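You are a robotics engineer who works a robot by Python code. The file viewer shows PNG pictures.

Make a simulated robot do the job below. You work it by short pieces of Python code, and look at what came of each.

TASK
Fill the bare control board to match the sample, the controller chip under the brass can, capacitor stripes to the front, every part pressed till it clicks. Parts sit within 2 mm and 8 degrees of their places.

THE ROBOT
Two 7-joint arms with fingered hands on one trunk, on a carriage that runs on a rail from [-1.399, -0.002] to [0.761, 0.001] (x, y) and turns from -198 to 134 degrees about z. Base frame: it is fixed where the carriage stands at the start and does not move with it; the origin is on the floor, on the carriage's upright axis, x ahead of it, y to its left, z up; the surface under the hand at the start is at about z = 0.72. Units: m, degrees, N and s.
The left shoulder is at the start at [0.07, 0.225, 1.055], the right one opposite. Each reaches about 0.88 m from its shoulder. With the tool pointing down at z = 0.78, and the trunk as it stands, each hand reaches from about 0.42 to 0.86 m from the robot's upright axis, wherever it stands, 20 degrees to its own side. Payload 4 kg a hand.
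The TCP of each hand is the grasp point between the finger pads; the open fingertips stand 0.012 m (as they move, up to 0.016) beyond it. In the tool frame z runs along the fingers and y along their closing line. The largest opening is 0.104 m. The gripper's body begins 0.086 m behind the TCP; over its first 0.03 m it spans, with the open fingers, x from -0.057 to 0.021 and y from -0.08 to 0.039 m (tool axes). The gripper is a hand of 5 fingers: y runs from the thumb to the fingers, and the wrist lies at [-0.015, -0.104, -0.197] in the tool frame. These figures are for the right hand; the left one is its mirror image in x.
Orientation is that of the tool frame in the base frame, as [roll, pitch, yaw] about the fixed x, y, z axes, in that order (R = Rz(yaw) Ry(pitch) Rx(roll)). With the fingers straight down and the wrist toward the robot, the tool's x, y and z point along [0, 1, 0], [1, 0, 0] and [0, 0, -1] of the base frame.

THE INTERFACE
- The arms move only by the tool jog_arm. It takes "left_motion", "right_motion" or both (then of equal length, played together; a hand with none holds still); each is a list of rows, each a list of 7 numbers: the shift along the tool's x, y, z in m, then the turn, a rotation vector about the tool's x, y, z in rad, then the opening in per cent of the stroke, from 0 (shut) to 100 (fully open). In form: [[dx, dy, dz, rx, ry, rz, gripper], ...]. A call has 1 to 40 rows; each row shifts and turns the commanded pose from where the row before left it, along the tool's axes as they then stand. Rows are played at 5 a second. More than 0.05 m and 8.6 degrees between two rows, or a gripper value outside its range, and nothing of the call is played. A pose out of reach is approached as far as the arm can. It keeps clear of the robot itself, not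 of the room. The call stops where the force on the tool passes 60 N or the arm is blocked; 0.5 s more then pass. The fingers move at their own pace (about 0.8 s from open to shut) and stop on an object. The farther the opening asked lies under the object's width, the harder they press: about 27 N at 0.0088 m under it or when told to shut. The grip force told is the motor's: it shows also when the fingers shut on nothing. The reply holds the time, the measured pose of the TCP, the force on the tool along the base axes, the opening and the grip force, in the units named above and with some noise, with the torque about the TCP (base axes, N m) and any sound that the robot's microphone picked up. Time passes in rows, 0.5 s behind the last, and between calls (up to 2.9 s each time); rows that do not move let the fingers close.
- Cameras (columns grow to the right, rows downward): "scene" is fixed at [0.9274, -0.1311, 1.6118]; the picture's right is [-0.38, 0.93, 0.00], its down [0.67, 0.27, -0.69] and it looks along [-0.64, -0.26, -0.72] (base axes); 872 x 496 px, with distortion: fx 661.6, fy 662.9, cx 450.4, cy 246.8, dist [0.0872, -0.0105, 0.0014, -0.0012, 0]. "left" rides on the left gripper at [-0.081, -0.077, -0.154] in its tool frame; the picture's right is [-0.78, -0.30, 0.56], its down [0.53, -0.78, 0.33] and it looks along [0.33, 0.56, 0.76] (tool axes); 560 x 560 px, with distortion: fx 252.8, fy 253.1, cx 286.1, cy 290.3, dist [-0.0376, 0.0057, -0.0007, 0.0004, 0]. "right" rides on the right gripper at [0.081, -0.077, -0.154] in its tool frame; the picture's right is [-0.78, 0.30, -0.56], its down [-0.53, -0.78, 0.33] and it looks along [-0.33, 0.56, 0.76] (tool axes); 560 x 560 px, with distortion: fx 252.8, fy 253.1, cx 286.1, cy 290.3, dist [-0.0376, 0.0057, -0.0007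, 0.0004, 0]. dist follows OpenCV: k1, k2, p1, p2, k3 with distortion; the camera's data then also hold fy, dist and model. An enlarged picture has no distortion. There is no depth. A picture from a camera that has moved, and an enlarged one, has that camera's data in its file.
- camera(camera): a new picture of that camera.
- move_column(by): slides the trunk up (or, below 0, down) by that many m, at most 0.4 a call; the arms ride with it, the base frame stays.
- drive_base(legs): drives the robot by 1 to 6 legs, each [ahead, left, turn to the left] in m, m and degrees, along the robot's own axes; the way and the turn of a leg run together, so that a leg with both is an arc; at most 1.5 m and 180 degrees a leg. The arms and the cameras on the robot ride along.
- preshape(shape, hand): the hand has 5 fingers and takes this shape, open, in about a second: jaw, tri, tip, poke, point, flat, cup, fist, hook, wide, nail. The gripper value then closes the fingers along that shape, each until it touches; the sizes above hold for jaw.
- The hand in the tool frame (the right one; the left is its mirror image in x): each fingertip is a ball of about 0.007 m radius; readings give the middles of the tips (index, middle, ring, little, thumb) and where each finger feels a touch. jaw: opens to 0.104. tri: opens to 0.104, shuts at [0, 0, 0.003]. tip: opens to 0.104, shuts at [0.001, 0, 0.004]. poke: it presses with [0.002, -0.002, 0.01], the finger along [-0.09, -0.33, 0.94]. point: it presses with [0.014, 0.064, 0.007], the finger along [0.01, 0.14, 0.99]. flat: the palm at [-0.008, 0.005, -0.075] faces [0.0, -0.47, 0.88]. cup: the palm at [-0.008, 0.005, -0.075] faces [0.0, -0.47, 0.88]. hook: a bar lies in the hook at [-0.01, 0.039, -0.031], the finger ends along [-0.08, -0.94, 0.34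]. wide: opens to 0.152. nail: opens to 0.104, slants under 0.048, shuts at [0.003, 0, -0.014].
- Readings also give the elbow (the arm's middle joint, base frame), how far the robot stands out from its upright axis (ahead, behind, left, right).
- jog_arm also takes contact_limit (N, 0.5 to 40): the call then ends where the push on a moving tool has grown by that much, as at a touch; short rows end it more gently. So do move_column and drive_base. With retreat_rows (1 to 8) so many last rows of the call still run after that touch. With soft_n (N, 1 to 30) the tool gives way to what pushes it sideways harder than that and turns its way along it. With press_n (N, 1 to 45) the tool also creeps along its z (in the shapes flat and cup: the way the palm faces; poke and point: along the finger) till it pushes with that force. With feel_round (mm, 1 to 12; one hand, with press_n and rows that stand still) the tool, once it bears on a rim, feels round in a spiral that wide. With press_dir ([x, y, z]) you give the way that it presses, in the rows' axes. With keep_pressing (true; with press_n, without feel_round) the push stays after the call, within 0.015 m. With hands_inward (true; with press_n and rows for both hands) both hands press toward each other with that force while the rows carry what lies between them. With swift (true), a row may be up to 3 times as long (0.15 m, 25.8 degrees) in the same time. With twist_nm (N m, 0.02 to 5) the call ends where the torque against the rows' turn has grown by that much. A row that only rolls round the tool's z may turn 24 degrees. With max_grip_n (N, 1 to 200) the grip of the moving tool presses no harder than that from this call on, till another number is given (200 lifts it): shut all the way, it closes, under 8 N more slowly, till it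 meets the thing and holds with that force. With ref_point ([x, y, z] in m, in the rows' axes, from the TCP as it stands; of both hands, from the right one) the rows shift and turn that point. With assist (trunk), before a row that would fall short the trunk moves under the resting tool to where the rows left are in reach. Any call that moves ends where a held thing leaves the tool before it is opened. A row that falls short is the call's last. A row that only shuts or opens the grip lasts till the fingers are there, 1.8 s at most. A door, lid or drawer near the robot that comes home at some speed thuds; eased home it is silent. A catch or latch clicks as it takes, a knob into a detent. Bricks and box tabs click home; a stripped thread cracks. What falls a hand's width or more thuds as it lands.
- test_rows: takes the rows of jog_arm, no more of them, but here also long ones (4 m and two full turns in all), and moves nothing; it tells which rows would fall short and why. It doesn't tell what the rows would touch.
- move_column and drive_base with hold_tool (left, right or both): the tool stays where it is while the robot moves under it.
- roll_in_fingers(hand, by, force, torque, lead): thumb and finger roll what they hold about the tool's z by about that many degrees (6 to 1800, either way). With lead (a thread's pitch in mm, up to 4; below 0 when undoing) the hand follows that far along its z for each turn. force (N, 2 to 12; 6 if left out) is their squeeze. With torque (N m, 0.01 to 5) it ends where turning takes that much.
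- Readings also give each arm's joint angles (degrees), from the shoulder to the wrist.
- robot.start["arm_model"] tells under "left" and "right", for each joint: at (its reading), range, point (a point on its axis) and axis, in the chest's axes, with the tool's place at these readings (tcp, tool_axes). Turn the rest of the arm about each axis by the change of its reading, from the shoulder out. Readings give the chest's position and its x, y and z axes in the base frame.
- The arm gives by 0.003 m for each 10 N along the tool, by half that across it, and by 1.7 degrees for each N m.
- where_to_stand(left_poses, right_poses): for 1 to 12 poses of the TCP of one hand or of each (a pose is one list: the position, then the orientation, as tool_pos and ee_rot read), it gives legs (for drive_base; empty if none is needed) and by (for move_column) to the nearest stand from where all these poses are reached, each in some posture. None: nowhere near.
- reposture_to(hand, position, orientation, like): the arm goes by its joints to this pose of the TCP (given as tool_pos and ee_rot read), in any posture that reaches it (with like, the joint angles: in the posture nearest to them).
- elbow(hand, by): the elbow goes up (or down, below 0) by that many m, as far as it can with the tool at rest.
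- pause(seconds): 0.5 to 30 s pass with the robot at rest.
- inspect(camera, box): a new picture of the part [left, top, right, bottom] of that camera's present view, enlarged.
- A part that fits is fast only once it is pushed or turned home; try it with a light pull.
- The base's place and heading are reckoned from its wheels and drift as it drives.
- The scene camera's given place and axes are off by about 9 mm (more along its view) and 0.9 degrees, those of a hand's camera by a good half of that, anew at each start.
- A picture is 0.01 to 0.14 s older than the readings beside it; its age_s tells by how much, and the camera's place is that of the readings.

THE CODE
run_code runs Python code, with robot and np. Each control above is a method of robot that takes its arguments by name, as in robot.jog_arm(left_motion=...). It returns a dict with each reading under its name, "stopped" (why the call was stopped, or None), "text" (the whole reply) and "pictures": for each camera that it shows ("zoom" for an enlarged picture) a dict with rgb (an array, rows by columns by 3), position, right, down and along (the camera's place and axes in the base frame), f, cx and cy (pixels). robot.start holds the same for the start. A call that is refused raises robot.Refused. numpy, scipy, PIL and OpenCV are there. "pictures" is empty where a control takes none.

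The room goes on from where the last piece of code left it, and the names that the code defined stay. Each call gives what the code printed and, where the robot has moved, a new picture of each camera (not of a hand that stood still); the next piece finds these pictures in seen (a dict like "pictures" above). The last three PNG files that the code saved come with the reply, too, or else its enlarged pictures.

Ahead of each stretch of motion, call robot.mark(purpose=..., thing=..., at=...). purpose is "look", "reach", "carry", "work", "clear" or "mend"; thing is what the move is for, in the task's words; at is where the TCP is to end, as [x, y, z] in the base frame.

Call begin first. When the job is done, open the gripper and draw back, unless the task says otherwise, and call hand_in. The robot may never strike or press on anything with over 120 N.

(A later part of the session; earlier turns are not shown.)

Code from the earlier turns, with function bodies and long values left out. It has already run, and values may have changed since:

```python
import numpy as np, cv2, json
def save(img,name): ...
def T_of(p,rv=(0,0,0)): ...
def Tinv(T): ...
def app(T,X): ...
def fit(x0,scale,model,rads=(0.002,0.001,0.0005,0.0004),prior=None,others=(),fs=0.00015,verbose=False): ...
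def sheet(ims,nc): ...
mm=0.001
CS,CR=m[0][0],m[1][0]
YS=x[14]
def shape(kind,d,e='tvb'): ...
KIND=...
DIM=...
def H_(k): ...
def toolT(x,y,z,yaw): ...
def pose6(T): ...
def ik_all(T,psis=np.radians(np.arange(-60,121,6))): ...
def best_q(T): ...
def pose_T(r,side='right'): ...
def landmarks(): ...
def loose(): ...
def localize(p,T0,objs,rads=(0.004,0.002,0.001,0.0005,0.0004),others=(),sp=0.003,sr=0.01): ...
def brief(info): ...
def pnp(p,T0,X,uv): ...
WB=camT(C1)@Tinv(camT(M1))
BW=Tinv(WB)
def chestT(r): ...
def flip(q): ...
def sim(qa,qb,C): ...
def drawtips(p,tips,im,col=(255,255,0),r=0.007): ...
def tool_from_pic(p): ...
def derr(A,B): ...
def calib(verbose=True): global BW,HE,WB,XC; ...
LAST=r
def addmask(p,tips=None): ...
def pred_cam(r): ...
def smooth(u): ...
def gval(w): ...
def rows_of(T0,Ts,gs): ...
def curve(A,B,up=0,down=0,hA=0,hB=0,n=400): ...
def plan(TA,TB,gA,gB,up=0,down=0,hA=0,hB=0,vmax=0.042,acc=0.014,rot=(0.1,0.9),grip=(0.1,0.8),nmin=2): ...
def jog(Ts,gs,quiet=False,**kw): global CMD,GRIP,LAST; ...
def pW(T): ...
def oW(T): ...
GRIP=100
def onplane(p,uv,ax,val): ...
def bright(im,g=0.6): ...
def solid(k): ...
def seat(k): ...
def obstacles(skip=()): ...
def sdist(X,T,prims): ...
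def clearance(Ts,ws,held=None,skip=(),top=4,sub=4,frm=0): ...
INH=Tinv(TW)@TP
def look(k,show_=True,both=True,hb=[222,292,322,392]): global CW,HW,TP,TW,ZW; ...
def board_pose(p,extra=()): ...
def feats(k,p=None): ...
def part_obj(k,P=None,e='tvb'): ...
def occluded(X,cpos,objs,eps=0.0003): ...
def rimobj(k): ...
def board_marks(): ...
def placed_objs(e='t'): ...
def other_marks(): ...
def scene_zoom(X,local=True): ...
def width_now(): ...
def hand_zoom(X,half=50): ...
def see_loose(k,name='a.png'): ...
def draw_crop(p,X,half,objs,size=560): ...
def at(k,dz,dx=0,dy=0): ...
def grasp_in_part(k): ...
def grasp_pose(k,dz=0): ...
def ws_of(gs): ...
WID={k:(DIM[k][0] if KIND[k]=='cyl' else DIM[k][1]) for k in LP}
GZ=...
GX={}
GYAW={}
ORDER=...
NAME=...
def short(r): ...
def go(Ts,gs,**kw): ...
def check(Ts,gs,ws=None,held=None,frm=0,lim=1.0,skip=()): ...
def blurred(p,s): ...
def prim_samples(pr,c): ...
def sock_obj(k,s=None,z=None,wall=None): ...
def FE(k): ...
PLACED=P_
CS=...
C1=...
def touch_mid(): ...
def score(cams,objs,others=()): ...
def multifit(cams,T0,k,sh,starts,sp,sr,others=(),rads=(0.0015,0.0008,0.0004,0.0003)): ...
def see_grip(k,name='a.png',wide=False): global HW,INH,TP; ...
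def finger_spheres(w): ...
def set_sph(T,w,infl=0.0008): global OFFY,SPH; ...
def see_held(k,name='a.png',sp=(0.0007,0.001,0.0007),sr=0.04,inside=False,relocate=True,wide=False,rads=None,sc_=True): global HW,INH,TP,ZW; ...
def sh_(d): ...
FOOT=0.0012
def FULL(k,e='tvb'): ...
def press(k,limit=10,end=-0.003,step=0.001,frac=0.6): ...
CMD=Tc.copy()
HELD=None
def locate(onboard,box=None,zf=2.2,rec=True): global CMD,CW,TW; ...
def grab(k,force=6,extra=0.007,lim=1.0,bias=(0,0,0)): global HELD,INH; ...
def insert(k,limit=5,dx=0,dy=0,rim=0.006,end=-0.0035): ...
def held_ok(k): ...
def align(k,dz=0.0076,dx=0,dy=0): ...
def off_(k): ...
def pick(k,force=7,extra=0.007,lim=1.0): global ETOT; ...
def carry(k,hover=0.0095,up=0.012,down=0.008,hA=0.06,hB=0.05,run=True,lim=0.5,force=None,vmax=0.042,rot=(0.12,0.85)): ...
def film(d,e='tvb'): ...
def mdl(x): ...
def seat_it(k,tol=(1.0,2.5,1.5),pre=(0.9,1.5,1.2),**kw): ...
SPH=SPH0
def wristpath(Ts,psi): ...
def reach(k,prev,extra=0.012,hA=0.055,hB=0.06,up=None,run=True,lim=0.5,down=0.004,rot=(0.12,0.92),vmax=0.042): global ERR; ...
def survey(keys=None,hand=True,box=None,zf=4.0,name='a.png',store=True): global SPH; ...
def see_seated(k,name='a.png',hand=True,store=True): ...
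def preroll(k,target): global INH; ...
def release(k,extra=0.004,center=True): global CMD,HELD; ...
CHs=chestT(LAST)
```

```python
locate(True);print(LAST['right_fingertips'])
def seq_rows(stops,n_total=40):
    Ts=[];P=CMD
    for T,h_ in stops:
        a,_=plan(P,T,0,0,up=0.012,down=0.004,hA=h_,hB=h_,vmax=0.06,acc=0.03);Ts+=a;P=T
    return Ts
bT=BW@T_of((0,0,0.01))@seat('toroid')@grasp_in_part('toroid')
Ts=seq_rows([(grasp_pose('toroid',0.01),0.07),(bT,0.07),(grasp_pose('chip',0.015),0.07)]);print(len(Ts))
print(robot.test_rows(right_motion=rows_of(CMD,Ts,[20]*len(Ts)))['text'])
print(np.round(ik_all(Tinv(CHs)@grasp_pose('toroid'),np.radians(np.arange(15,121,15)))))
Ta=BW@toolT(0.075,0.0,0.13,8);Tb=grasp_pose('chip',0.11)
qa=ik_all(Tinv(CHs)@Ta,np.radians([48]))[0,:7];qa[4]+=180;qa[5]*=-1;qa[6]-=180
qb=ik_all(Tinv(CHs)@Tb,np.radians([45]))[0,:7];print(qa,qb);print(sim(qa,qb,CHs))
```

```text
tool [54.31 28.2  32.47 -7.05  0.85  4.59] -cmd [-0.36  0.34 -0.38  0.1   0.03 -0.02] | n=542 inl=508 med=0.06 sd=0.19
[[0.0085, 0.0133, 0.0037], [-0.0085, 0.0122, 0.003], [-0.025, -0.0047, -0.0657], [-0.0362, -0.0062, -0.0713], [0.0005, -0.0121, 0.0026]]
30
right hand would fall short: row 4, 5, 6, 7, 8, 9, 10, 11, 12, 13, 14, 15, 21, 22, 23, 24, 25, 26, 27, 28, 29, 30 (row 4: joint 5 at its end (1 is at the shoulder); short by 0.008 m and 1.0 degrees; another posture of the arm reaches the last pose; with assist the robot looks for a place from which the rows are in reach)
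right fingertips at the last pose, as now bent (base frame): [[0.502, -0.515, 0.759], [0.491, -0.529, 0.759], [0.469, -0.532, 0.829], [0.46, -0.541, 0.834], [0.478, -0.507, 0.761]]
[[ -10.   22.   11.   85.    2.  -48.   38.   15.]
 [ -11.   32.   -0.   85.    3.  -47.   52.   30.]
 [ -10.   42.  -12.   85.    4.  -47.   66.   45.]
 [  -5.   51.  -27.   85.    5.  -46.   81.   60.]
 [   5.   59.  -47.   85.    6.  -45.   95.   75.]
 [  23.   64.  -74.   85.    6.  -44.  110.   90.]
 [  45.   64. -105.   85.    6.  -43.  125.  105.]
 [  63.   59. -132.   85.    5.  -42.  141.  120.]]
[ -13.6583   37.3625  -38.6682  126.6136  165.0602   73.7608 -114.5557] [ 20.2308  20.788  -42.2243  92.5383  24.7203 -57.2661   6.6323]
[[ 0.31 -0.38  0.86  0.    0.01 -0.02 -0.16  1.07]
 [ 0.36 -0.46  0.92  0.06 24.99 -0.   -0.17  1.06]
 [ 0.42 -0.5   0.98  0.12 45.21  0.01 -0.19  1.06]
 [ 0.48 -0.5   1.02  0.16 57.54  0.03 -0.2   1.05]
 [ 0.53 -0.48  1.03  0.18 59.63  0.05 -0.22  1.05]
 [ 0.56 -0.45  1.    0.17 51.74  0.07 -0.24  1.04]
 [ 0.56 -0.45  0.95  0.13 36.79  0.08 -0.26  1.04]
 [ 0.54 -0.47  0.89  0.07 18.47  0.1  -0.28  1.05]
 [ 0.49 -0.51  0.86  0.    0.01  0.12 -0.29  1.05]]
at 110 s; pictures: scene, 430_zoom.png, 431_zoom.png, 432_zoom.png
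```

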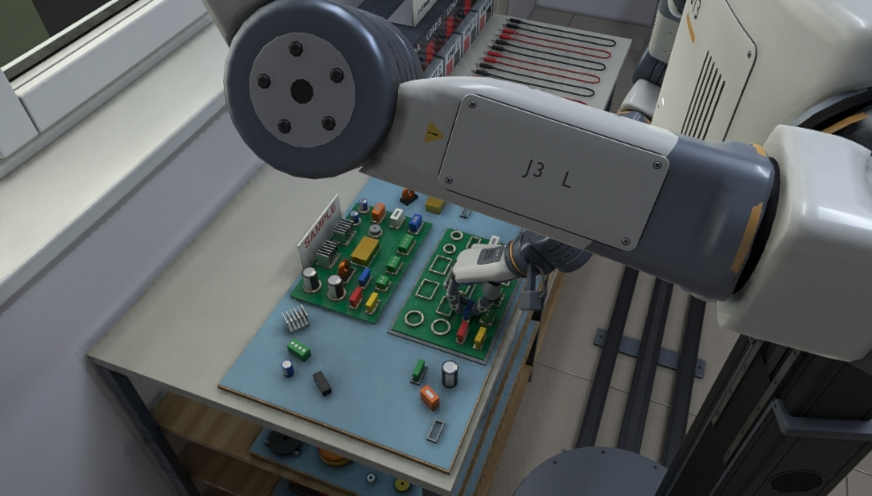

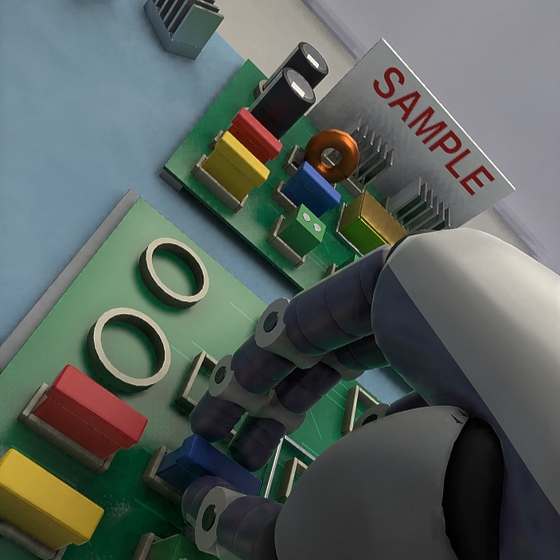

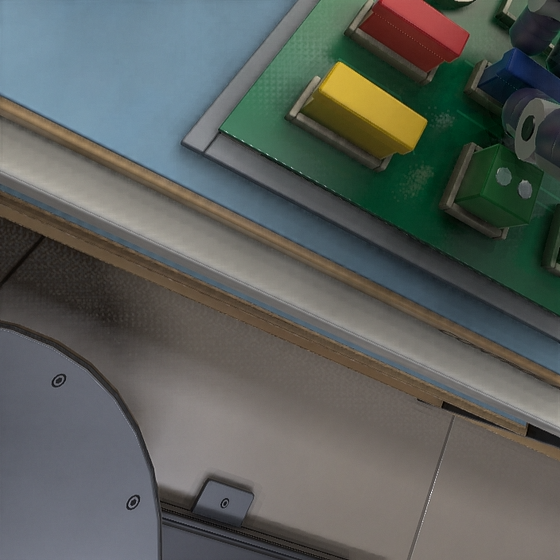

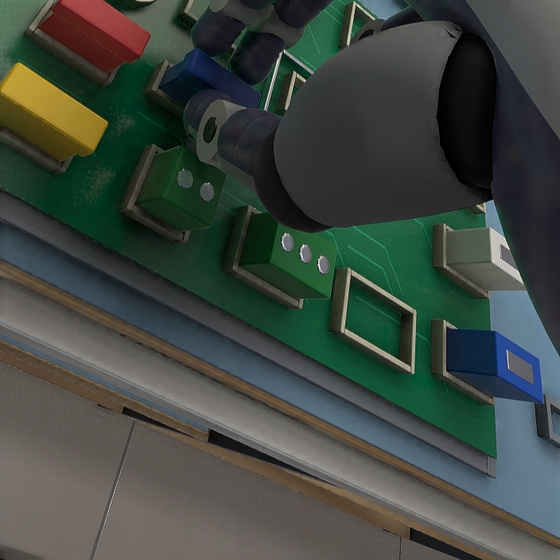

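```python
c0=CMD.copy();T1=T_of((0,0.0013,0.0008))@c0
Ta=T_of((0.004,-0.002,0.082))@c0
Ts,gs=plan(T1,Ta,GRIP,gval(0.026),up=0.02,hA=0.02,hB=-0.01,grip=(0.3,0.9));Ts=[T1]+Ts;gs=[GRIP]+gs
if check(Ts,gs,skip=('bluefilm',),lim=0.5):
    robot.mark(purpose='clear',thing='blue film capacitor',at=[float(v) for v in Ta[:3,3]]);go(Ts,gs)
    Tb=grasp_pose('chip',0.10);p6=[float(v) for v in pose6(Tb)]
    robot.mark(purpose='reach',thing='controller chip',at=[float(v) for v in grasp_pose('chip')[:3,3]])
    r=robot.reposture_to(hand='right',position=p6[:3],orientation=p6[3:],like=[20,21,-42,92,25,-57,7]);LAST=r;CMD=Tb.copy();short(r)
    see_loose('chip');see_seated('bluefilm',name='b.png')
```

```text
rows 6 clear [(1.3, 't2', 'thumb', 1.0), (8.9, 'rim_bluefilm', 'thumb', 0.0), (9.6, 'rim_t2', 'thumb', 0.0), (13.3, 'board', 'thumb', 0.0)] 
t 111.6 F [1.0, 0.4, -0.3] w 0.0257 grip 0.1 q [-15  42 -50 125 148  74 -97] err [-2.1 -0.2 -1.1] []
t 115.1 F [0.3, -0.5, 0.5] w 0.0257 grip 0.0 q [ 20  20 -42  91  25 -56   6] err [ 0.5  0.4 -0.3] []
tool [ 254.81 -135.65  115.47   -0.19    0.     53.99] -cmd [-0.37 -1.37  0.58 -0.19  0.    0.08] | n=459 inl=407 med=0.08 sd=0.26
chip [ 255.16 -134.53    0.09   54.51] moved [-0.03 -0.25  0.    0.6 ] inl 52/54
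  seated bluefilm [-0.05 -0.    0.42  0.16  0.   -0.18] inl 51/58 med 0.10 board [0.02 0.11]
at 115 s; pictures: scene, right, a.png, b.png
```

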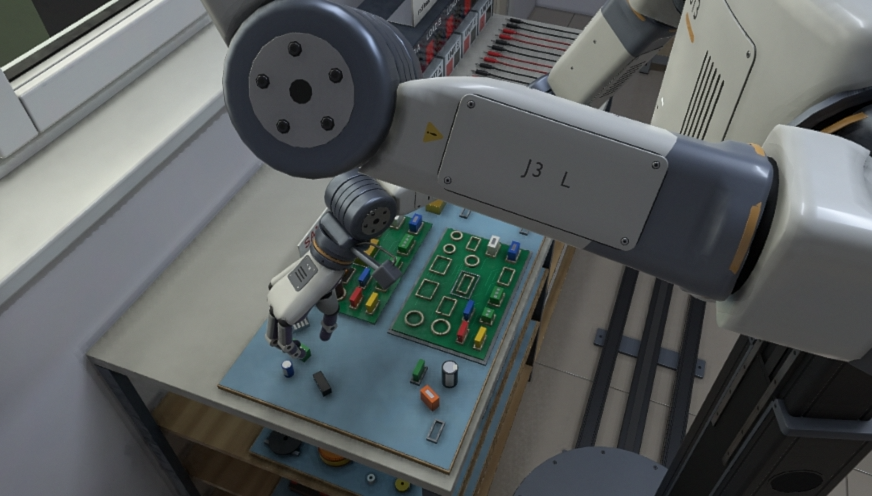

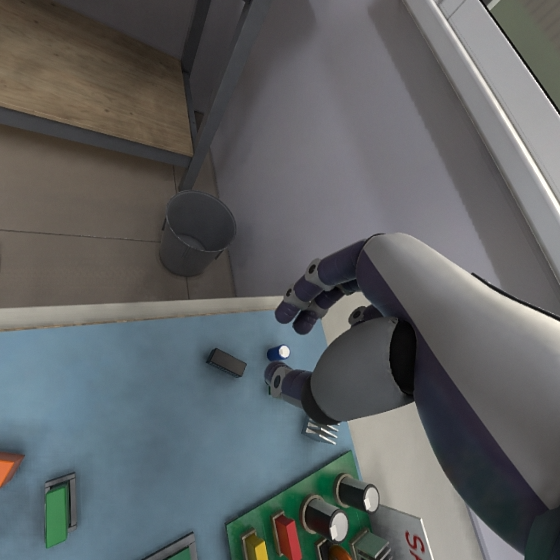

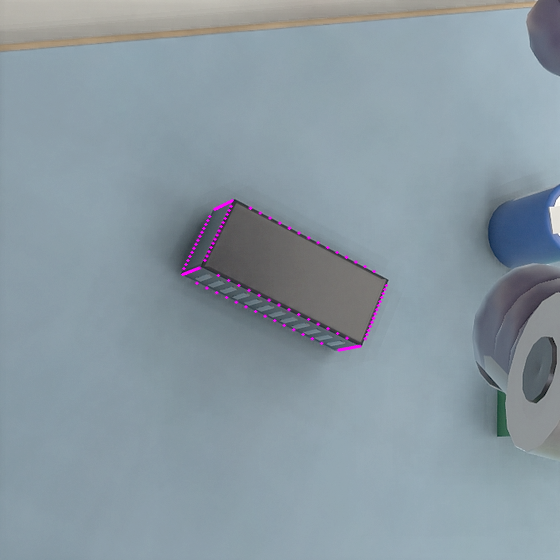

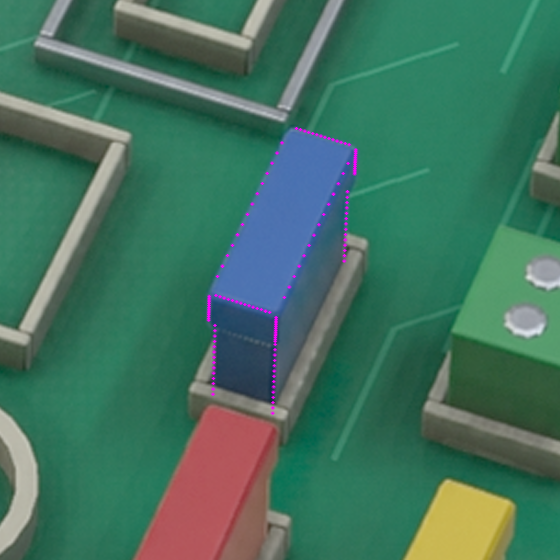

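```python
GROLL={k:-2.2 for k in ORDER[7:]};GZ['chip']=12.7
def grasp_in_part(k):
    return T_of((GX.get(k,0)*mm,0,GZ[k]*mm),(0,0,np.radians(GYAW.get(k,0))))@T_of((0,0,0),(np.radians(GROLL.get(k,0)),0,0))@toolT(0,0,0.0032,0)
k='chip';Ts,gs=plan(CMD,grasp_pose(k,0.014),GRIP,gval(0.025),acc=0.012,rot=(0,0.8));Ts.append(grasp_pose(k,0.013));gs=[GRIP]*len(Ts)
if check(Ts,gs):
    go(Ts,gs);c0=CMD.copy();see_loose(k);ERR=CMD[:3,3]-c0[:3,3]
```

```text
rows 7 clear [(10.4, 'chip', 'index', 7.0), (18.7, 'mat', 'thumb', 7.0), (26.3, 'scap2', 'middle', 7.0), (30.7, 'table', 'thumb', 7.0)] 
t 116.6 F [-0.3, -0.5, -0.1] w 0.0257 grip 0.0 q [ 18  17 -44  76  24 -39   1] err [ 0.5  0.7 -0.9] []
tool [ 255.08 -133.88   29.86   -2.      0.17   54.43] -cmd [ 0.02  0.57  0.87  0.2   0.17 -0.08] | n=143 inl=138 med=0.06 sd=0.37
chip [ 255.02 -134.52    0.09   54.38] moved [-0.14  0.01  0.   -0.13] inl 43/45
at 117 s; pictures: scene, right, a.png
```

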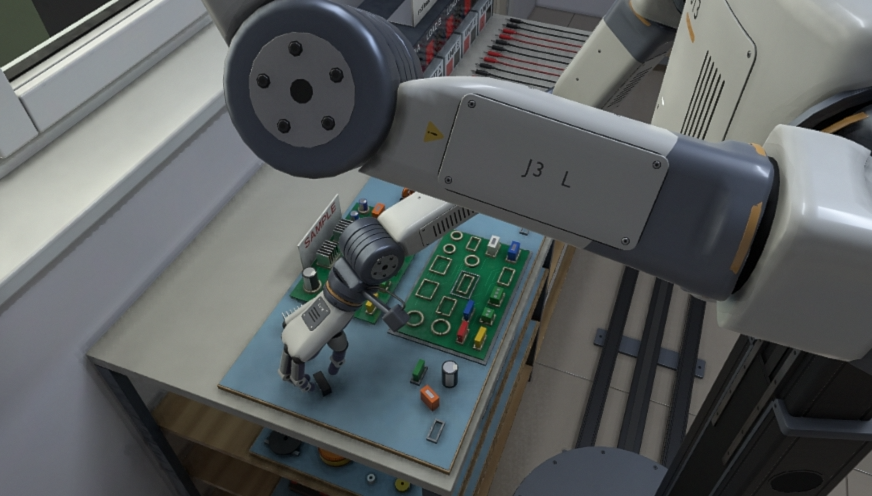

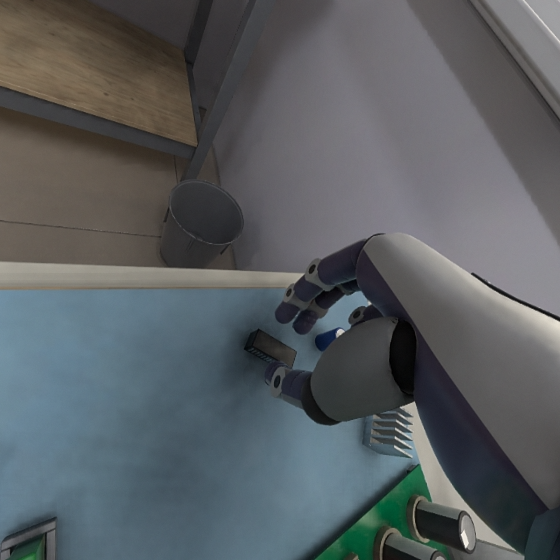

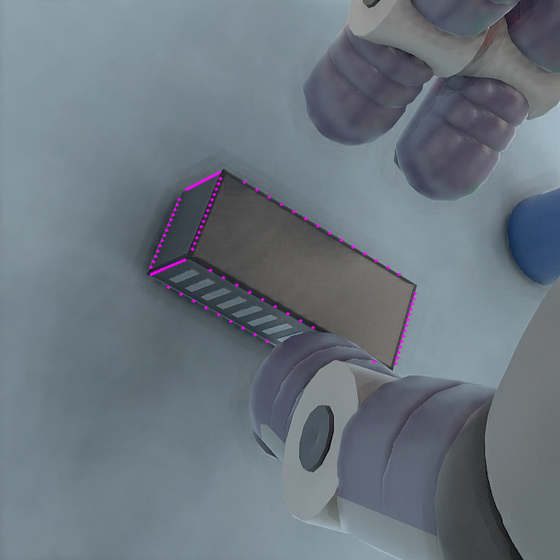

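```python
ERR=ERR*np.array([1,1,0.3])
ok=pick('chip',extra=0.006);print(ok)
```

```text
rows 3 clear [(6.3, 'mat', 'thumb', 3.0), (18.3, 'table', 'thumb', 3.0), (24.2, 'scap2', 'middle', 3.0), (39.1, 't4', 'middle', 3.0)] 
t 118.6 F [-0.6, -0.3, -0.2] w 0.0099 grip 7.4 q [ 18  17 -45  72  26 -36   0] err [-0.7  1.3  0.4] []
  touch [[0.0095, 0.0071, 0.0037], [-0.0087, 0.007, 0.0036], None, None, [-0.0005, -0.0069, 0.0033]]
tool [ 254.49 -134.51   15.74   -2.2    -0.13   54.36] -cmd [-0.24 -0.24 -0.72  0.   -0.13 -0.02] | n=82 inl=80 med=0.04 sd=0.61
  part moved [ 0.01  0.4  -0.15  1.22 -1.    0.43] inl 76/79 med 0.04 tool in part [-0.03  0.38 15.8  -3.43  0.86 -0.47]
True
at 119 s; pictures: scene, right, b.png
```

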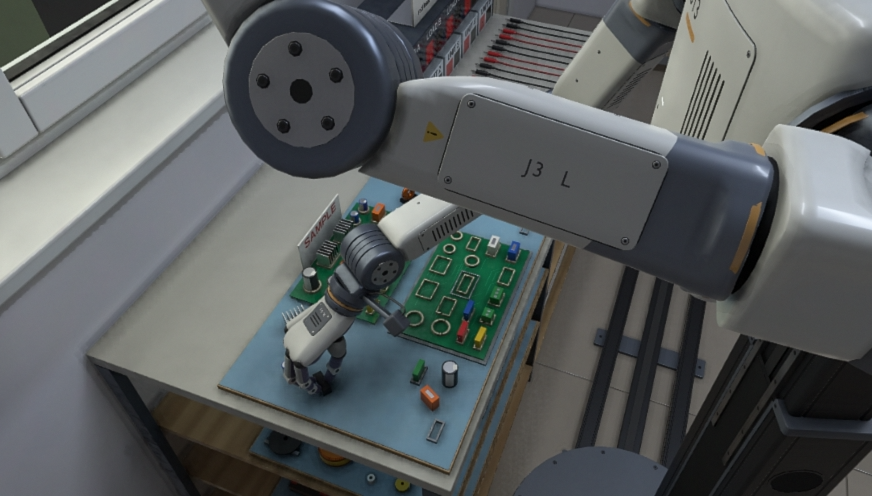

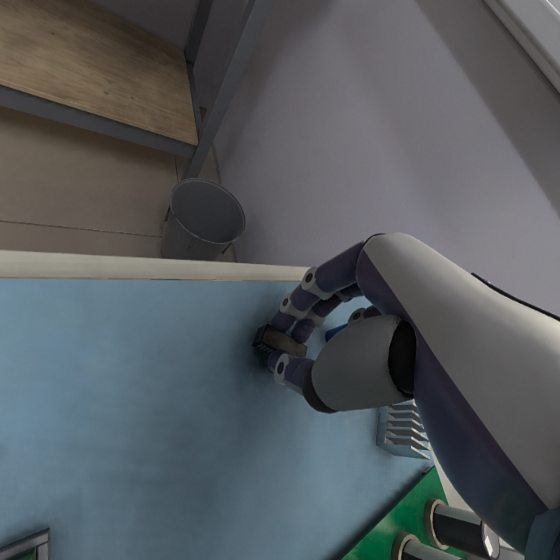

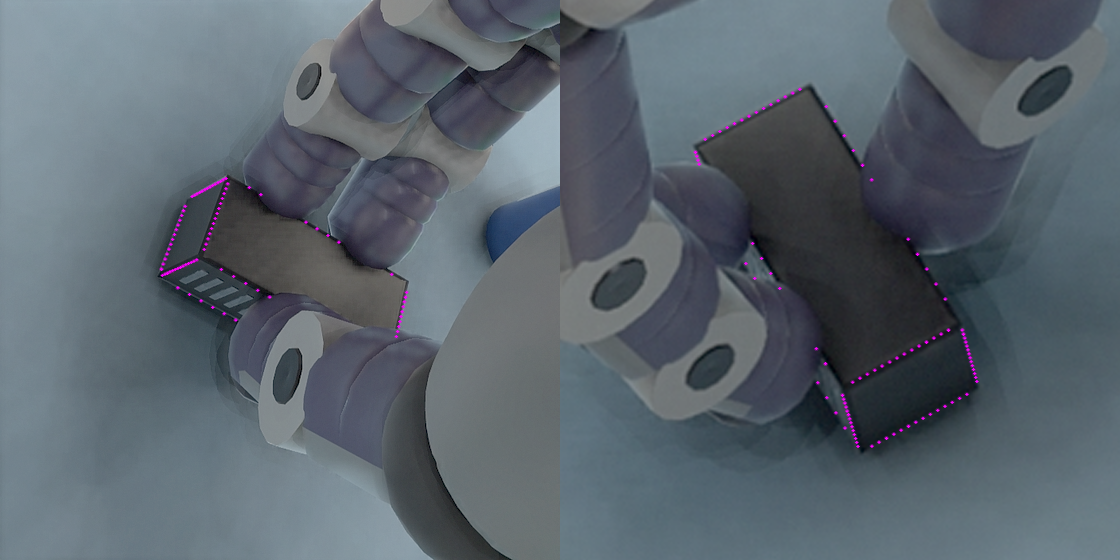

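```python
ETOT=ETOT+np.array([-0.0004,-0.001,0.0])
if carry('chip',hA=0.08,hB=0.07,force=9,up=0.012,down=0.01): print(clearance([WB@at('chip',0)],[0.014],top=3))
```

```text
rows 16 clear [(2.8, 'rim_chip', 'part', 16.0), (5.7, 'mat', 'thumb', 0.0), (8.8, 'board', 'part', 16.0), (9.3, 'rim_can', 'part', 16.0)] 
t 122.1 F [0.1, 0.8, -0.7] w 0.009 grip 8.9 q [-33  17 -11 110 -26 -45  54] err [0.  2.6 0.5] []
  touch [[0.0093, 0.0064, 0.0039], [-0.0094, 0.0068, 0.0039], None, None, [-0.0002, -0.0069, 0.003]]
tool [-6.29  0.49 32.79 -3.38  1.   -0.44] -cmd [-0.7   0.71  0.2   0.05  0.14  0.03] | n=729 inl=704 med=0.06 sd=0.15
  predicted [-1.29  0.13  8.98  0.06  0.14  0.02] board shift [0.   0.16] touch off -0.3
  part-seat [-0.69  0.23  9.1  -0.38 -0.17  0.57] inl 36/37 med 0.07 sd [0.24 0.31 0.5  1.13 0.91 0.67]
  part-seat [-0.85  0.3   8.84  0.58  0.87 -0.28] inl 74/83 med 0.05 sd [0.17 0.15 0.27 0.85 0.59 0.45]
  tool in part [-0.69  0.35 15.93 -3.95  0.13 -0.16]
[(1.1, 'rim_chip', 'thumb', 0.0), (1.6, 'rim_can', 'thumb', 0.0), (5.5, 'board', 'thumb', 0.0)]
at 122 s; pictures: scene, right, a.png
```

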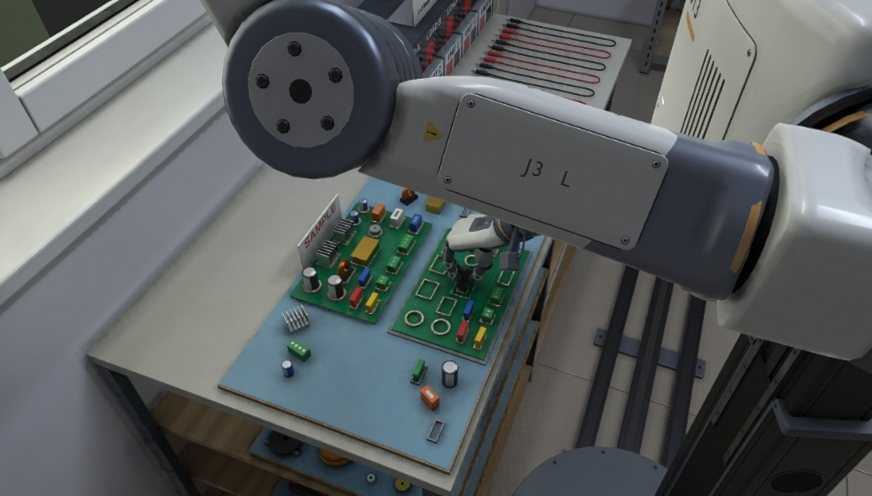

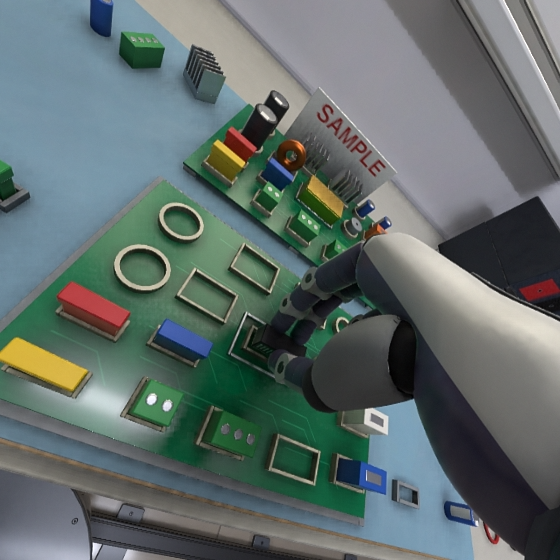

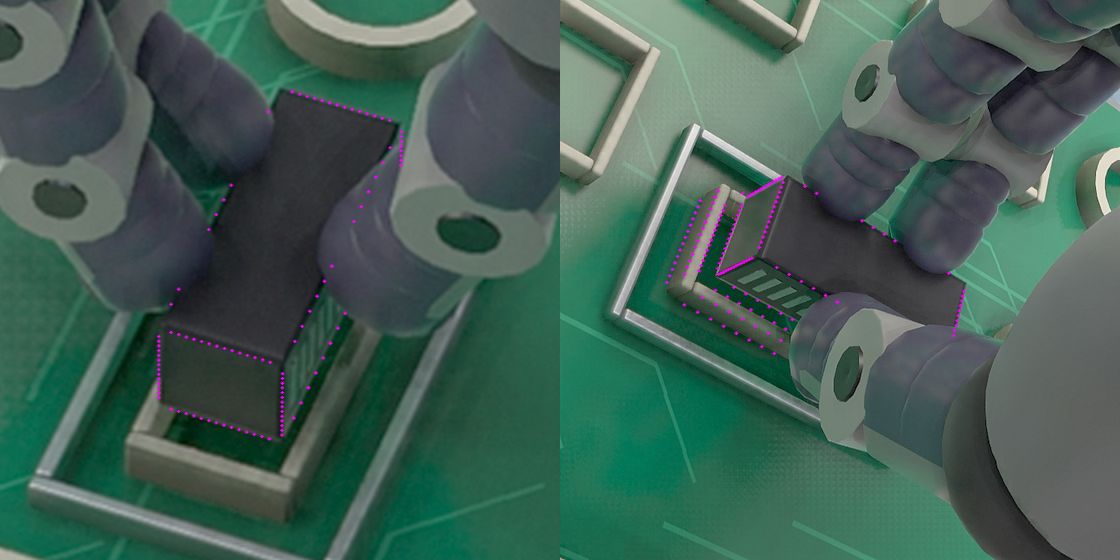

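```python
r=insert('chip',dx=-0.0002)
```

```text
t 124.3 F [-0.1, 0.1, 0.8] w 0.009 grip 9.8 q [-33  16 -11 108 -27 -42  55] err [1.6 0.9 1.7] ['heard: snap', "stopped in row 7 (right hand): the force on the tool changed by as much as was asked; the commanded pose now lies on the row's line, as far along as the tool got"]
  touch [[0.0092, 0.0067, 0.0042], [-0.0092, 0.0069, 0.0036], None, None, [-0.0004, -0.0075, 0.0029]]
  torque [0.0, 0.02, 0.02]
tool [-5.64  0.21 23.57 -4.11  0.17  0.05] -cmd [ 0.25 -0.14  2.14 -0.16  0.04  0.21] | n=717 inl=683 med=0.06 sd=0.15
  predicted [ 0.04 -0.18 -0.36 -0.16  0.04  0.22] board shift [-0.03  0.14] touch off -0.5
  part-seat [-0.18 -0.15 -0.18 -0.12  0.18  0.18] inl 23/27 med 0.03 sd [0.28 0.34 0.52 1.18 0.87 0.72]
  part-seat [-0.08 -0.18  0.04 -0.33 -0.12  1.  ] inl 52/61 med 0.05 sd [0.22 0.16 0.32 1.05 0.69 0.46]
  tool in part [-0.52  0.31 15.54 -3.79  0.29 -0.94]
at 124 s; pictures: scene, right, a.png
```

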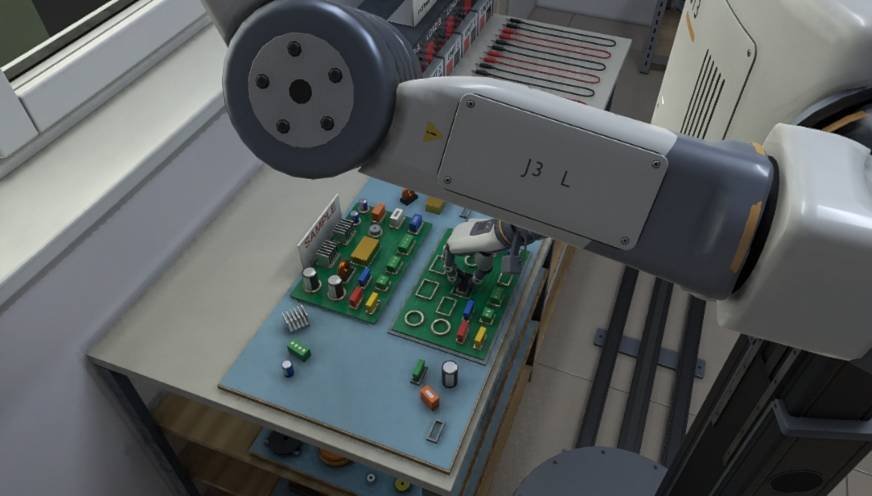

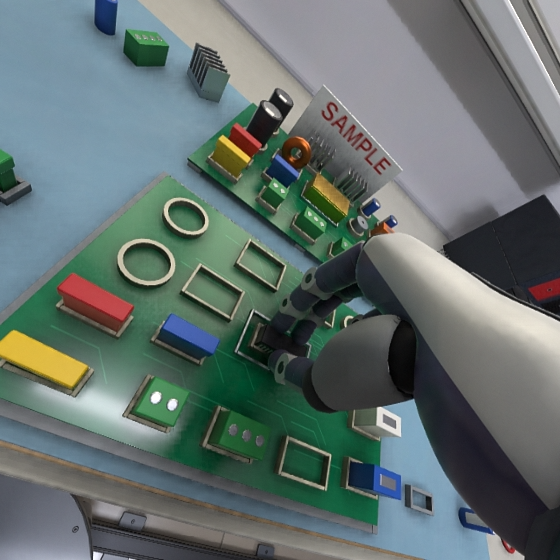

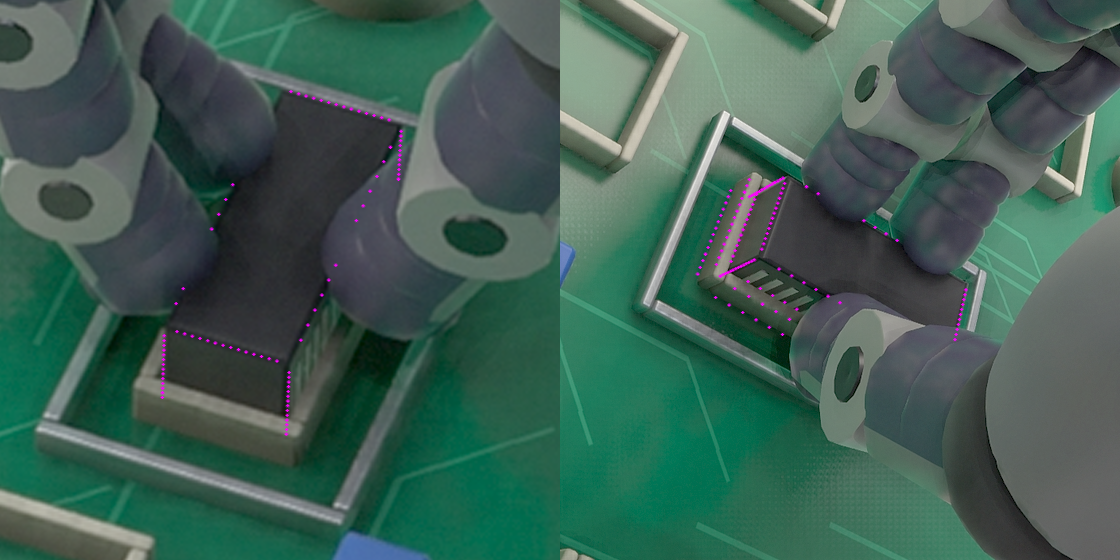

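```python
_ps=prim_samples
def prim_samples(pr,c):
    if pr['k']!='torus': return _ps(pr,c)
    m=4*pr.get('n',6);th=(np.arange(m)+0.5)*2*np.pi/m;u=np.c_[np.cos(th),np.zeros(m),np.sin(th)];t=np.c_[-u[:,2],np.zeros(m),u[:,0]]
    C=u*pr['R']+[0,0,pr['zc']];v=c-C;n=np.cross(t,v);n/=np.linalg.norm(n,axis=1,keepdims=True);n*=np.sign((n*u).sum(1))[:,None]
    ok=abs((t*v).sum(1))/np.linalg.norm(v,axis=1)<0.8
    return C+n*pr['r'],t,ok*pr.get('w',1.0)*(C[:,2]>pr['zc']-0.006),[]
tor=lambda d:[dict(k='torus',R=d[0]*mm,r=d[1]*mm,zc=d[2]*mm,n=8)]
SPH0=SPH.copy();SPH=np.zeros((0,4))
Tt=part_obj('toroid')[0];Tsm=T_of((0,YS,0))@seat('toroid')
mdl=lambda x:[(CS,[(Tt,tor(x)),(Tsm,tor(x))]),(CR,[(Tt,tor(x)),(Tsm,tor(x))]),(C1,[(Tt,tor(x)),(Tsm,tor(x))])]
x,info=fit([10.5,4.5,23],[1]*3,mdl,rads=(0.002,0.001,0.0006));print(x,brief(info))
base=shape('box',DIM['toroid']);base[0]['z0']=FOOT
save(sheet([draw_crop(c,T[:3,3]+[0,0,0.018],0.028,[(T,tor(x)+base)],size=420) for T in(Tt,Tsm) for c in(CS,CR,C1)],3),'a.png')
SPH=SPH0
```

```text
[11.92    4.7957 20.8331] n=83/83 inl=70 med=0.093 sd=[189.39  95.03 159.43]
at 124 s; pictures: a.png
```

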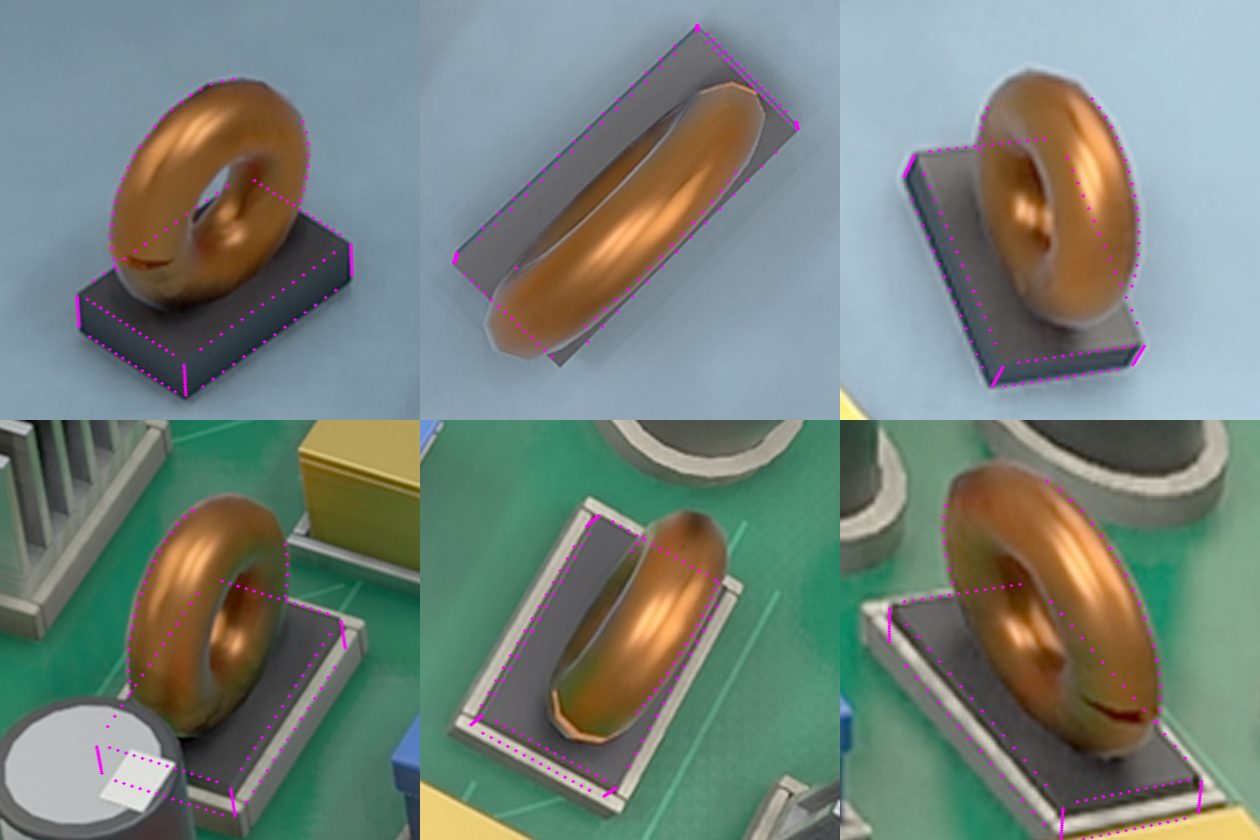

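```python
_FULL=FULL
def FULL(k,e='tvb'):
    if k!='toroid':return _FULL(k,e)
    s=shape('box',DIM[k],e);s[0]['z0']=FOOT
    return s+[dict(k='torus',R=0.01192,r=0.0048,zc=0.02083,n=8,w=0.8),dict(k='box',L=0.033,W=0.0096,z0=0.012,z1=0.03,e='',hollow=True)]
_occ1=occluded
def occluded(X,cpos,objs,eps=0.0003):
    o=_occ1(X,cpos,objs,eps)
    for T,prims in objs:
        for pr in prims:
            if pr['k']=='torus':
                th=np.linspace(0,2*np.pi,28,endpoint=False);Cc=app(T,np.c_[pr['R']*np.cos(th),0*th,pr['zc']+pr['R']*np.sin(th)])
                D=cpos-X;L=np.linalg.norm(D,axis=1);D=D/L[:,None];V=Cc[None]-X[:,None,:];t=np.clip((V*D[:,None]).sum(2),0,L[:,None])
                o|=(np.linalg.norm(V-t[...,None]*D[:,None],axis=2)<pr['r']-0.0004).any(1)
    return o
def solid(k):
    if k=='toroid': return shape('box',DIM[k])+[dict(k='box',L=0.034,W=0.010,z0=0.008,z1=0.029),dict(k='box',L=0.024,W=0.010,z0=0.008,z1=0.038)]
    if KIND[k]=='hs': return shape('box',DIM[k][:3])
    return shape(KIND[k],DIM[k])
_H=H_
def H_(k): return 0.038 if k=='toroid' else _H(k)
GZ['toroid']=30.5;WID['toroid']=10
def reach(k,prev,extra=0.012,hA=0.055,hB=0.06,up=None,run=True,lim=0.5,down=0.004,rot=(0.12,0.92),vmax=0.042):
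    global ERR
    dz=H_(k)-GZ[k]*mm+0.012
    up=H_(prev)-GZ[prev]*mm+0.008 if up is None else up
    Ts,gs=plan(CMD,grasp_pose(k,dz+0.001),GRIP,gval(WID[k]*mm+extra),up=up,down=down,hA=hA,hB=hB,rot=rot,grip=(0.25,0.7),vmax=vmax)
    Ts.append(grasp_pose(k,dz));gs.append(gs[-1])
    ok=check(Ts,gs,skip=(prev,),lim=lim);c=clearance([WB@T for T in Ts[1:]],ws_of(gs[1:]),top=2);print('  after lift',c)
    t=LAST.get('right_touch')
    if t and any(a is not None for a in t): print('still touching',t);ok=False
    if ok and run:
        robot.mark(purpose='reach',thing=NAME[k],at=[float(v) for v in grasp_pose(k)[:3,3]]);go(Ts,gs)
        c0=CMD.copy();see_loose(k);ERR=CMD[:3,3]-c0[:3,3];see_seated(prev,name='b.png')
    else: print('NOT RUN')
release('chip',extra=0.004);reach('toroid','chip',hA=0.09,hB=0.06,up=0.012)
```

```text
t 125.7 F [-0.1, 1.0, -0.5] w 0.017 grip 0.0 q [-33  16 -11 108 -27 -42  55] err [ 1.4  1.  -1. ] []
  opened to 18.7 shift [-0.  0. -0.]
rows 12 clear [(0.9, 'rim_can', 'thumb', 0.0), (2.1, 'rim_chip', 'thumb', 0.0), (4.9, 'board', 'thumb', 0.0), (10.5, 'toroid', 'index', 12.0)] 
  after lift [(10.5, 'toroid', 'index', 10.0), (22.9, 'chip', 'thumb', 0.0)]
t 128.4 F [0.0, -0.3, -0.5] w 0.0203 grip 0.0 q [-14  31   3  90   2 -49  51] err [-0.2  0.9 -2.3] []
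tool [-177.07 -181.24   52.64   -1.97   -0.02  -20.56] -cmd [-0.79  0.93 -0.68  0.23 -0.02 -0.14] | n=635 inl=569 med=0.07 sd=0.17
toroid [-176.1  -182.13    0.12  -21.  ] moved [ 0.22  0.15  0.   -0.58] inl 50/51
  seated chip [-0.02  0.    0.21 -0.   -0.11  0.38] inl 34/38 med 0.07 board [0.02 0.19]
at 128 s; pictures: scene, right, a.png, b.png
```

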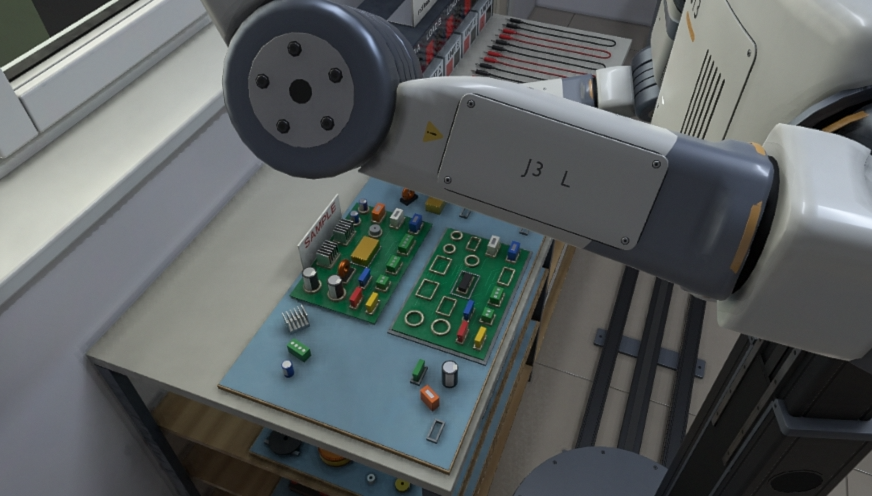

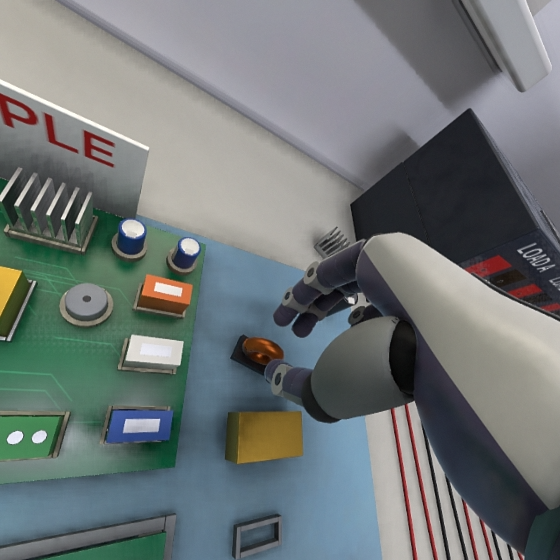

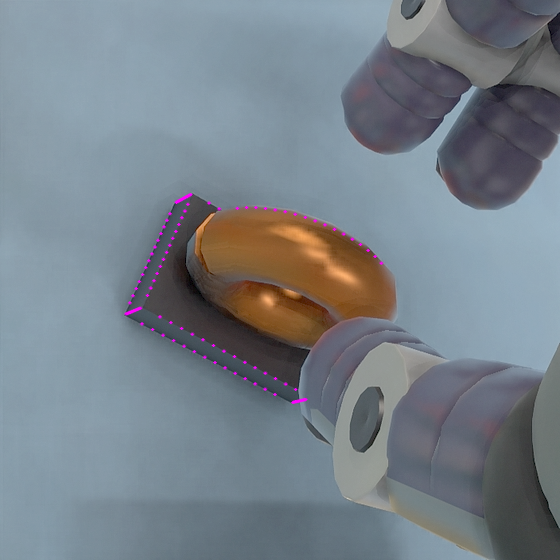

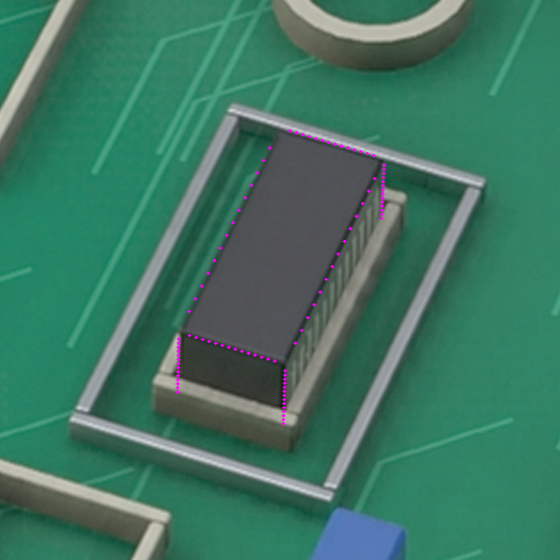

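```python
ok=pick('toroid',extra=0.006);print(ok,LAST['right_fingertips'])
```

```text
rows 4 clear [(22.3, 'can', 'thumb', 4.0), (23.9, 'mat', 'thumb', 4.0), (35.9, 'table', 'thumb', 4.0), (44.0, 'sboard', 'thumb', 4.0)] 
t 130.9 F [-0.5, 0.8, 0.7] w 0.0074 grip 6.8 q [-12  29   3  86   0 -47  52] err [ 1.   0.7 -0.9] []
  touch [[0.0073, 0.0049, 0.0051], [-0.0072, 0.0052, 0.005], None, None, [-0.0001, -0.0059, 0.0032]]
tool [-176.64 -181.73   33.     -2.05   -0.09  -21.05] -cmd [-0.14  0.01 -1.01  0.15 -0.09 -0.05] | n=550 inl=502 med=0.05 sd=0.18
  part moved [-0.09  1.87  0.29  3.66 -0.25  1.53] inl 42/44 med 0.02 tool in part [-0.46  0.41 32.63 -5.72  0.07 -1.58]
True [[0.0091, 0.0101, 0.0039], [-0.0089, 0.0102, 0.0035], [-0.0252, -0.0066, -0.0616], [-0.0356, -0.0079, -0.0672], [0.0013, -0.0101, 0.0032]]
at 131 s; pictures: scene, right, b.png
```

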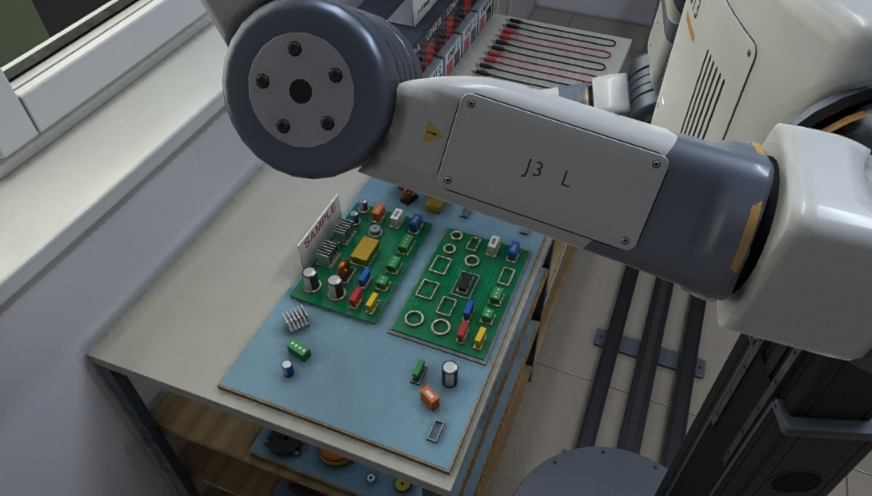

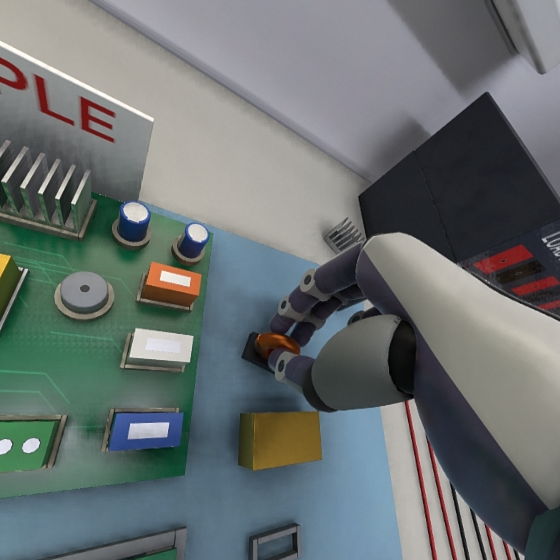

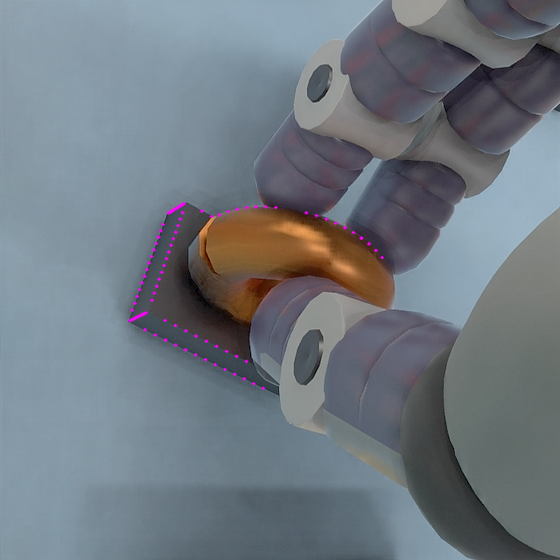

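```python
if carry('toroid',hover=0.0115,hA=0.09,hB=0.07,up=0.025,down=0.014,lim=2): pass
```

```text
rows 14 clear [(3.7, 'rim_toroid', 'part', 14.0), (8.5, 'mat', 'part', 1.0), (9.7, 'board', 'part', 14.0), (13.1, 'rim_cap1', 'part', 14.0)] 
t 134.1 F [0.4, -0.2, -0.1] w 0.0073 grip 6.7 q [-29  12 -17 110 -33 -50  58] err [1.  1.  0.2] []
  touch [[0.0074, 0.0046, 0.0029], [-0.0082, 0.005, 0.0051], None, None, [0.0, -0.0062, 0.0028]]
tool [ 51.36 -11.53  50.4   -5.94  -0.13  -1.7 ] -cmd [ 0.67 -0.78  0.09 -0.22 -0.2  -0.12] | n=688 inl=633 med=0.05 sd=0.16
  predicted [-0.07 -0.07  9.77 -0.22 -0.19 -0.12] board shift [-0.04  0.08] touch off -0.9
  part-seat [ 0.38  0.61  9.81  0.76 -0.79  0.29] inl 45/45 med 0.02 sd [0.37 0.36 0.57 0.48 0.77 0.56]
  part-seat [ 0.32  0.51  9.67  0.69 -0.8   0.15] inl 88/88 med 0.04 sd [0.33 0.2  0.31 0.35 0.72 0.43]
  tool in part [-0.51  0.36 32.73 -6.66  0.65 -1.86]
at 134 s; pictures: scene, right, a.png
```

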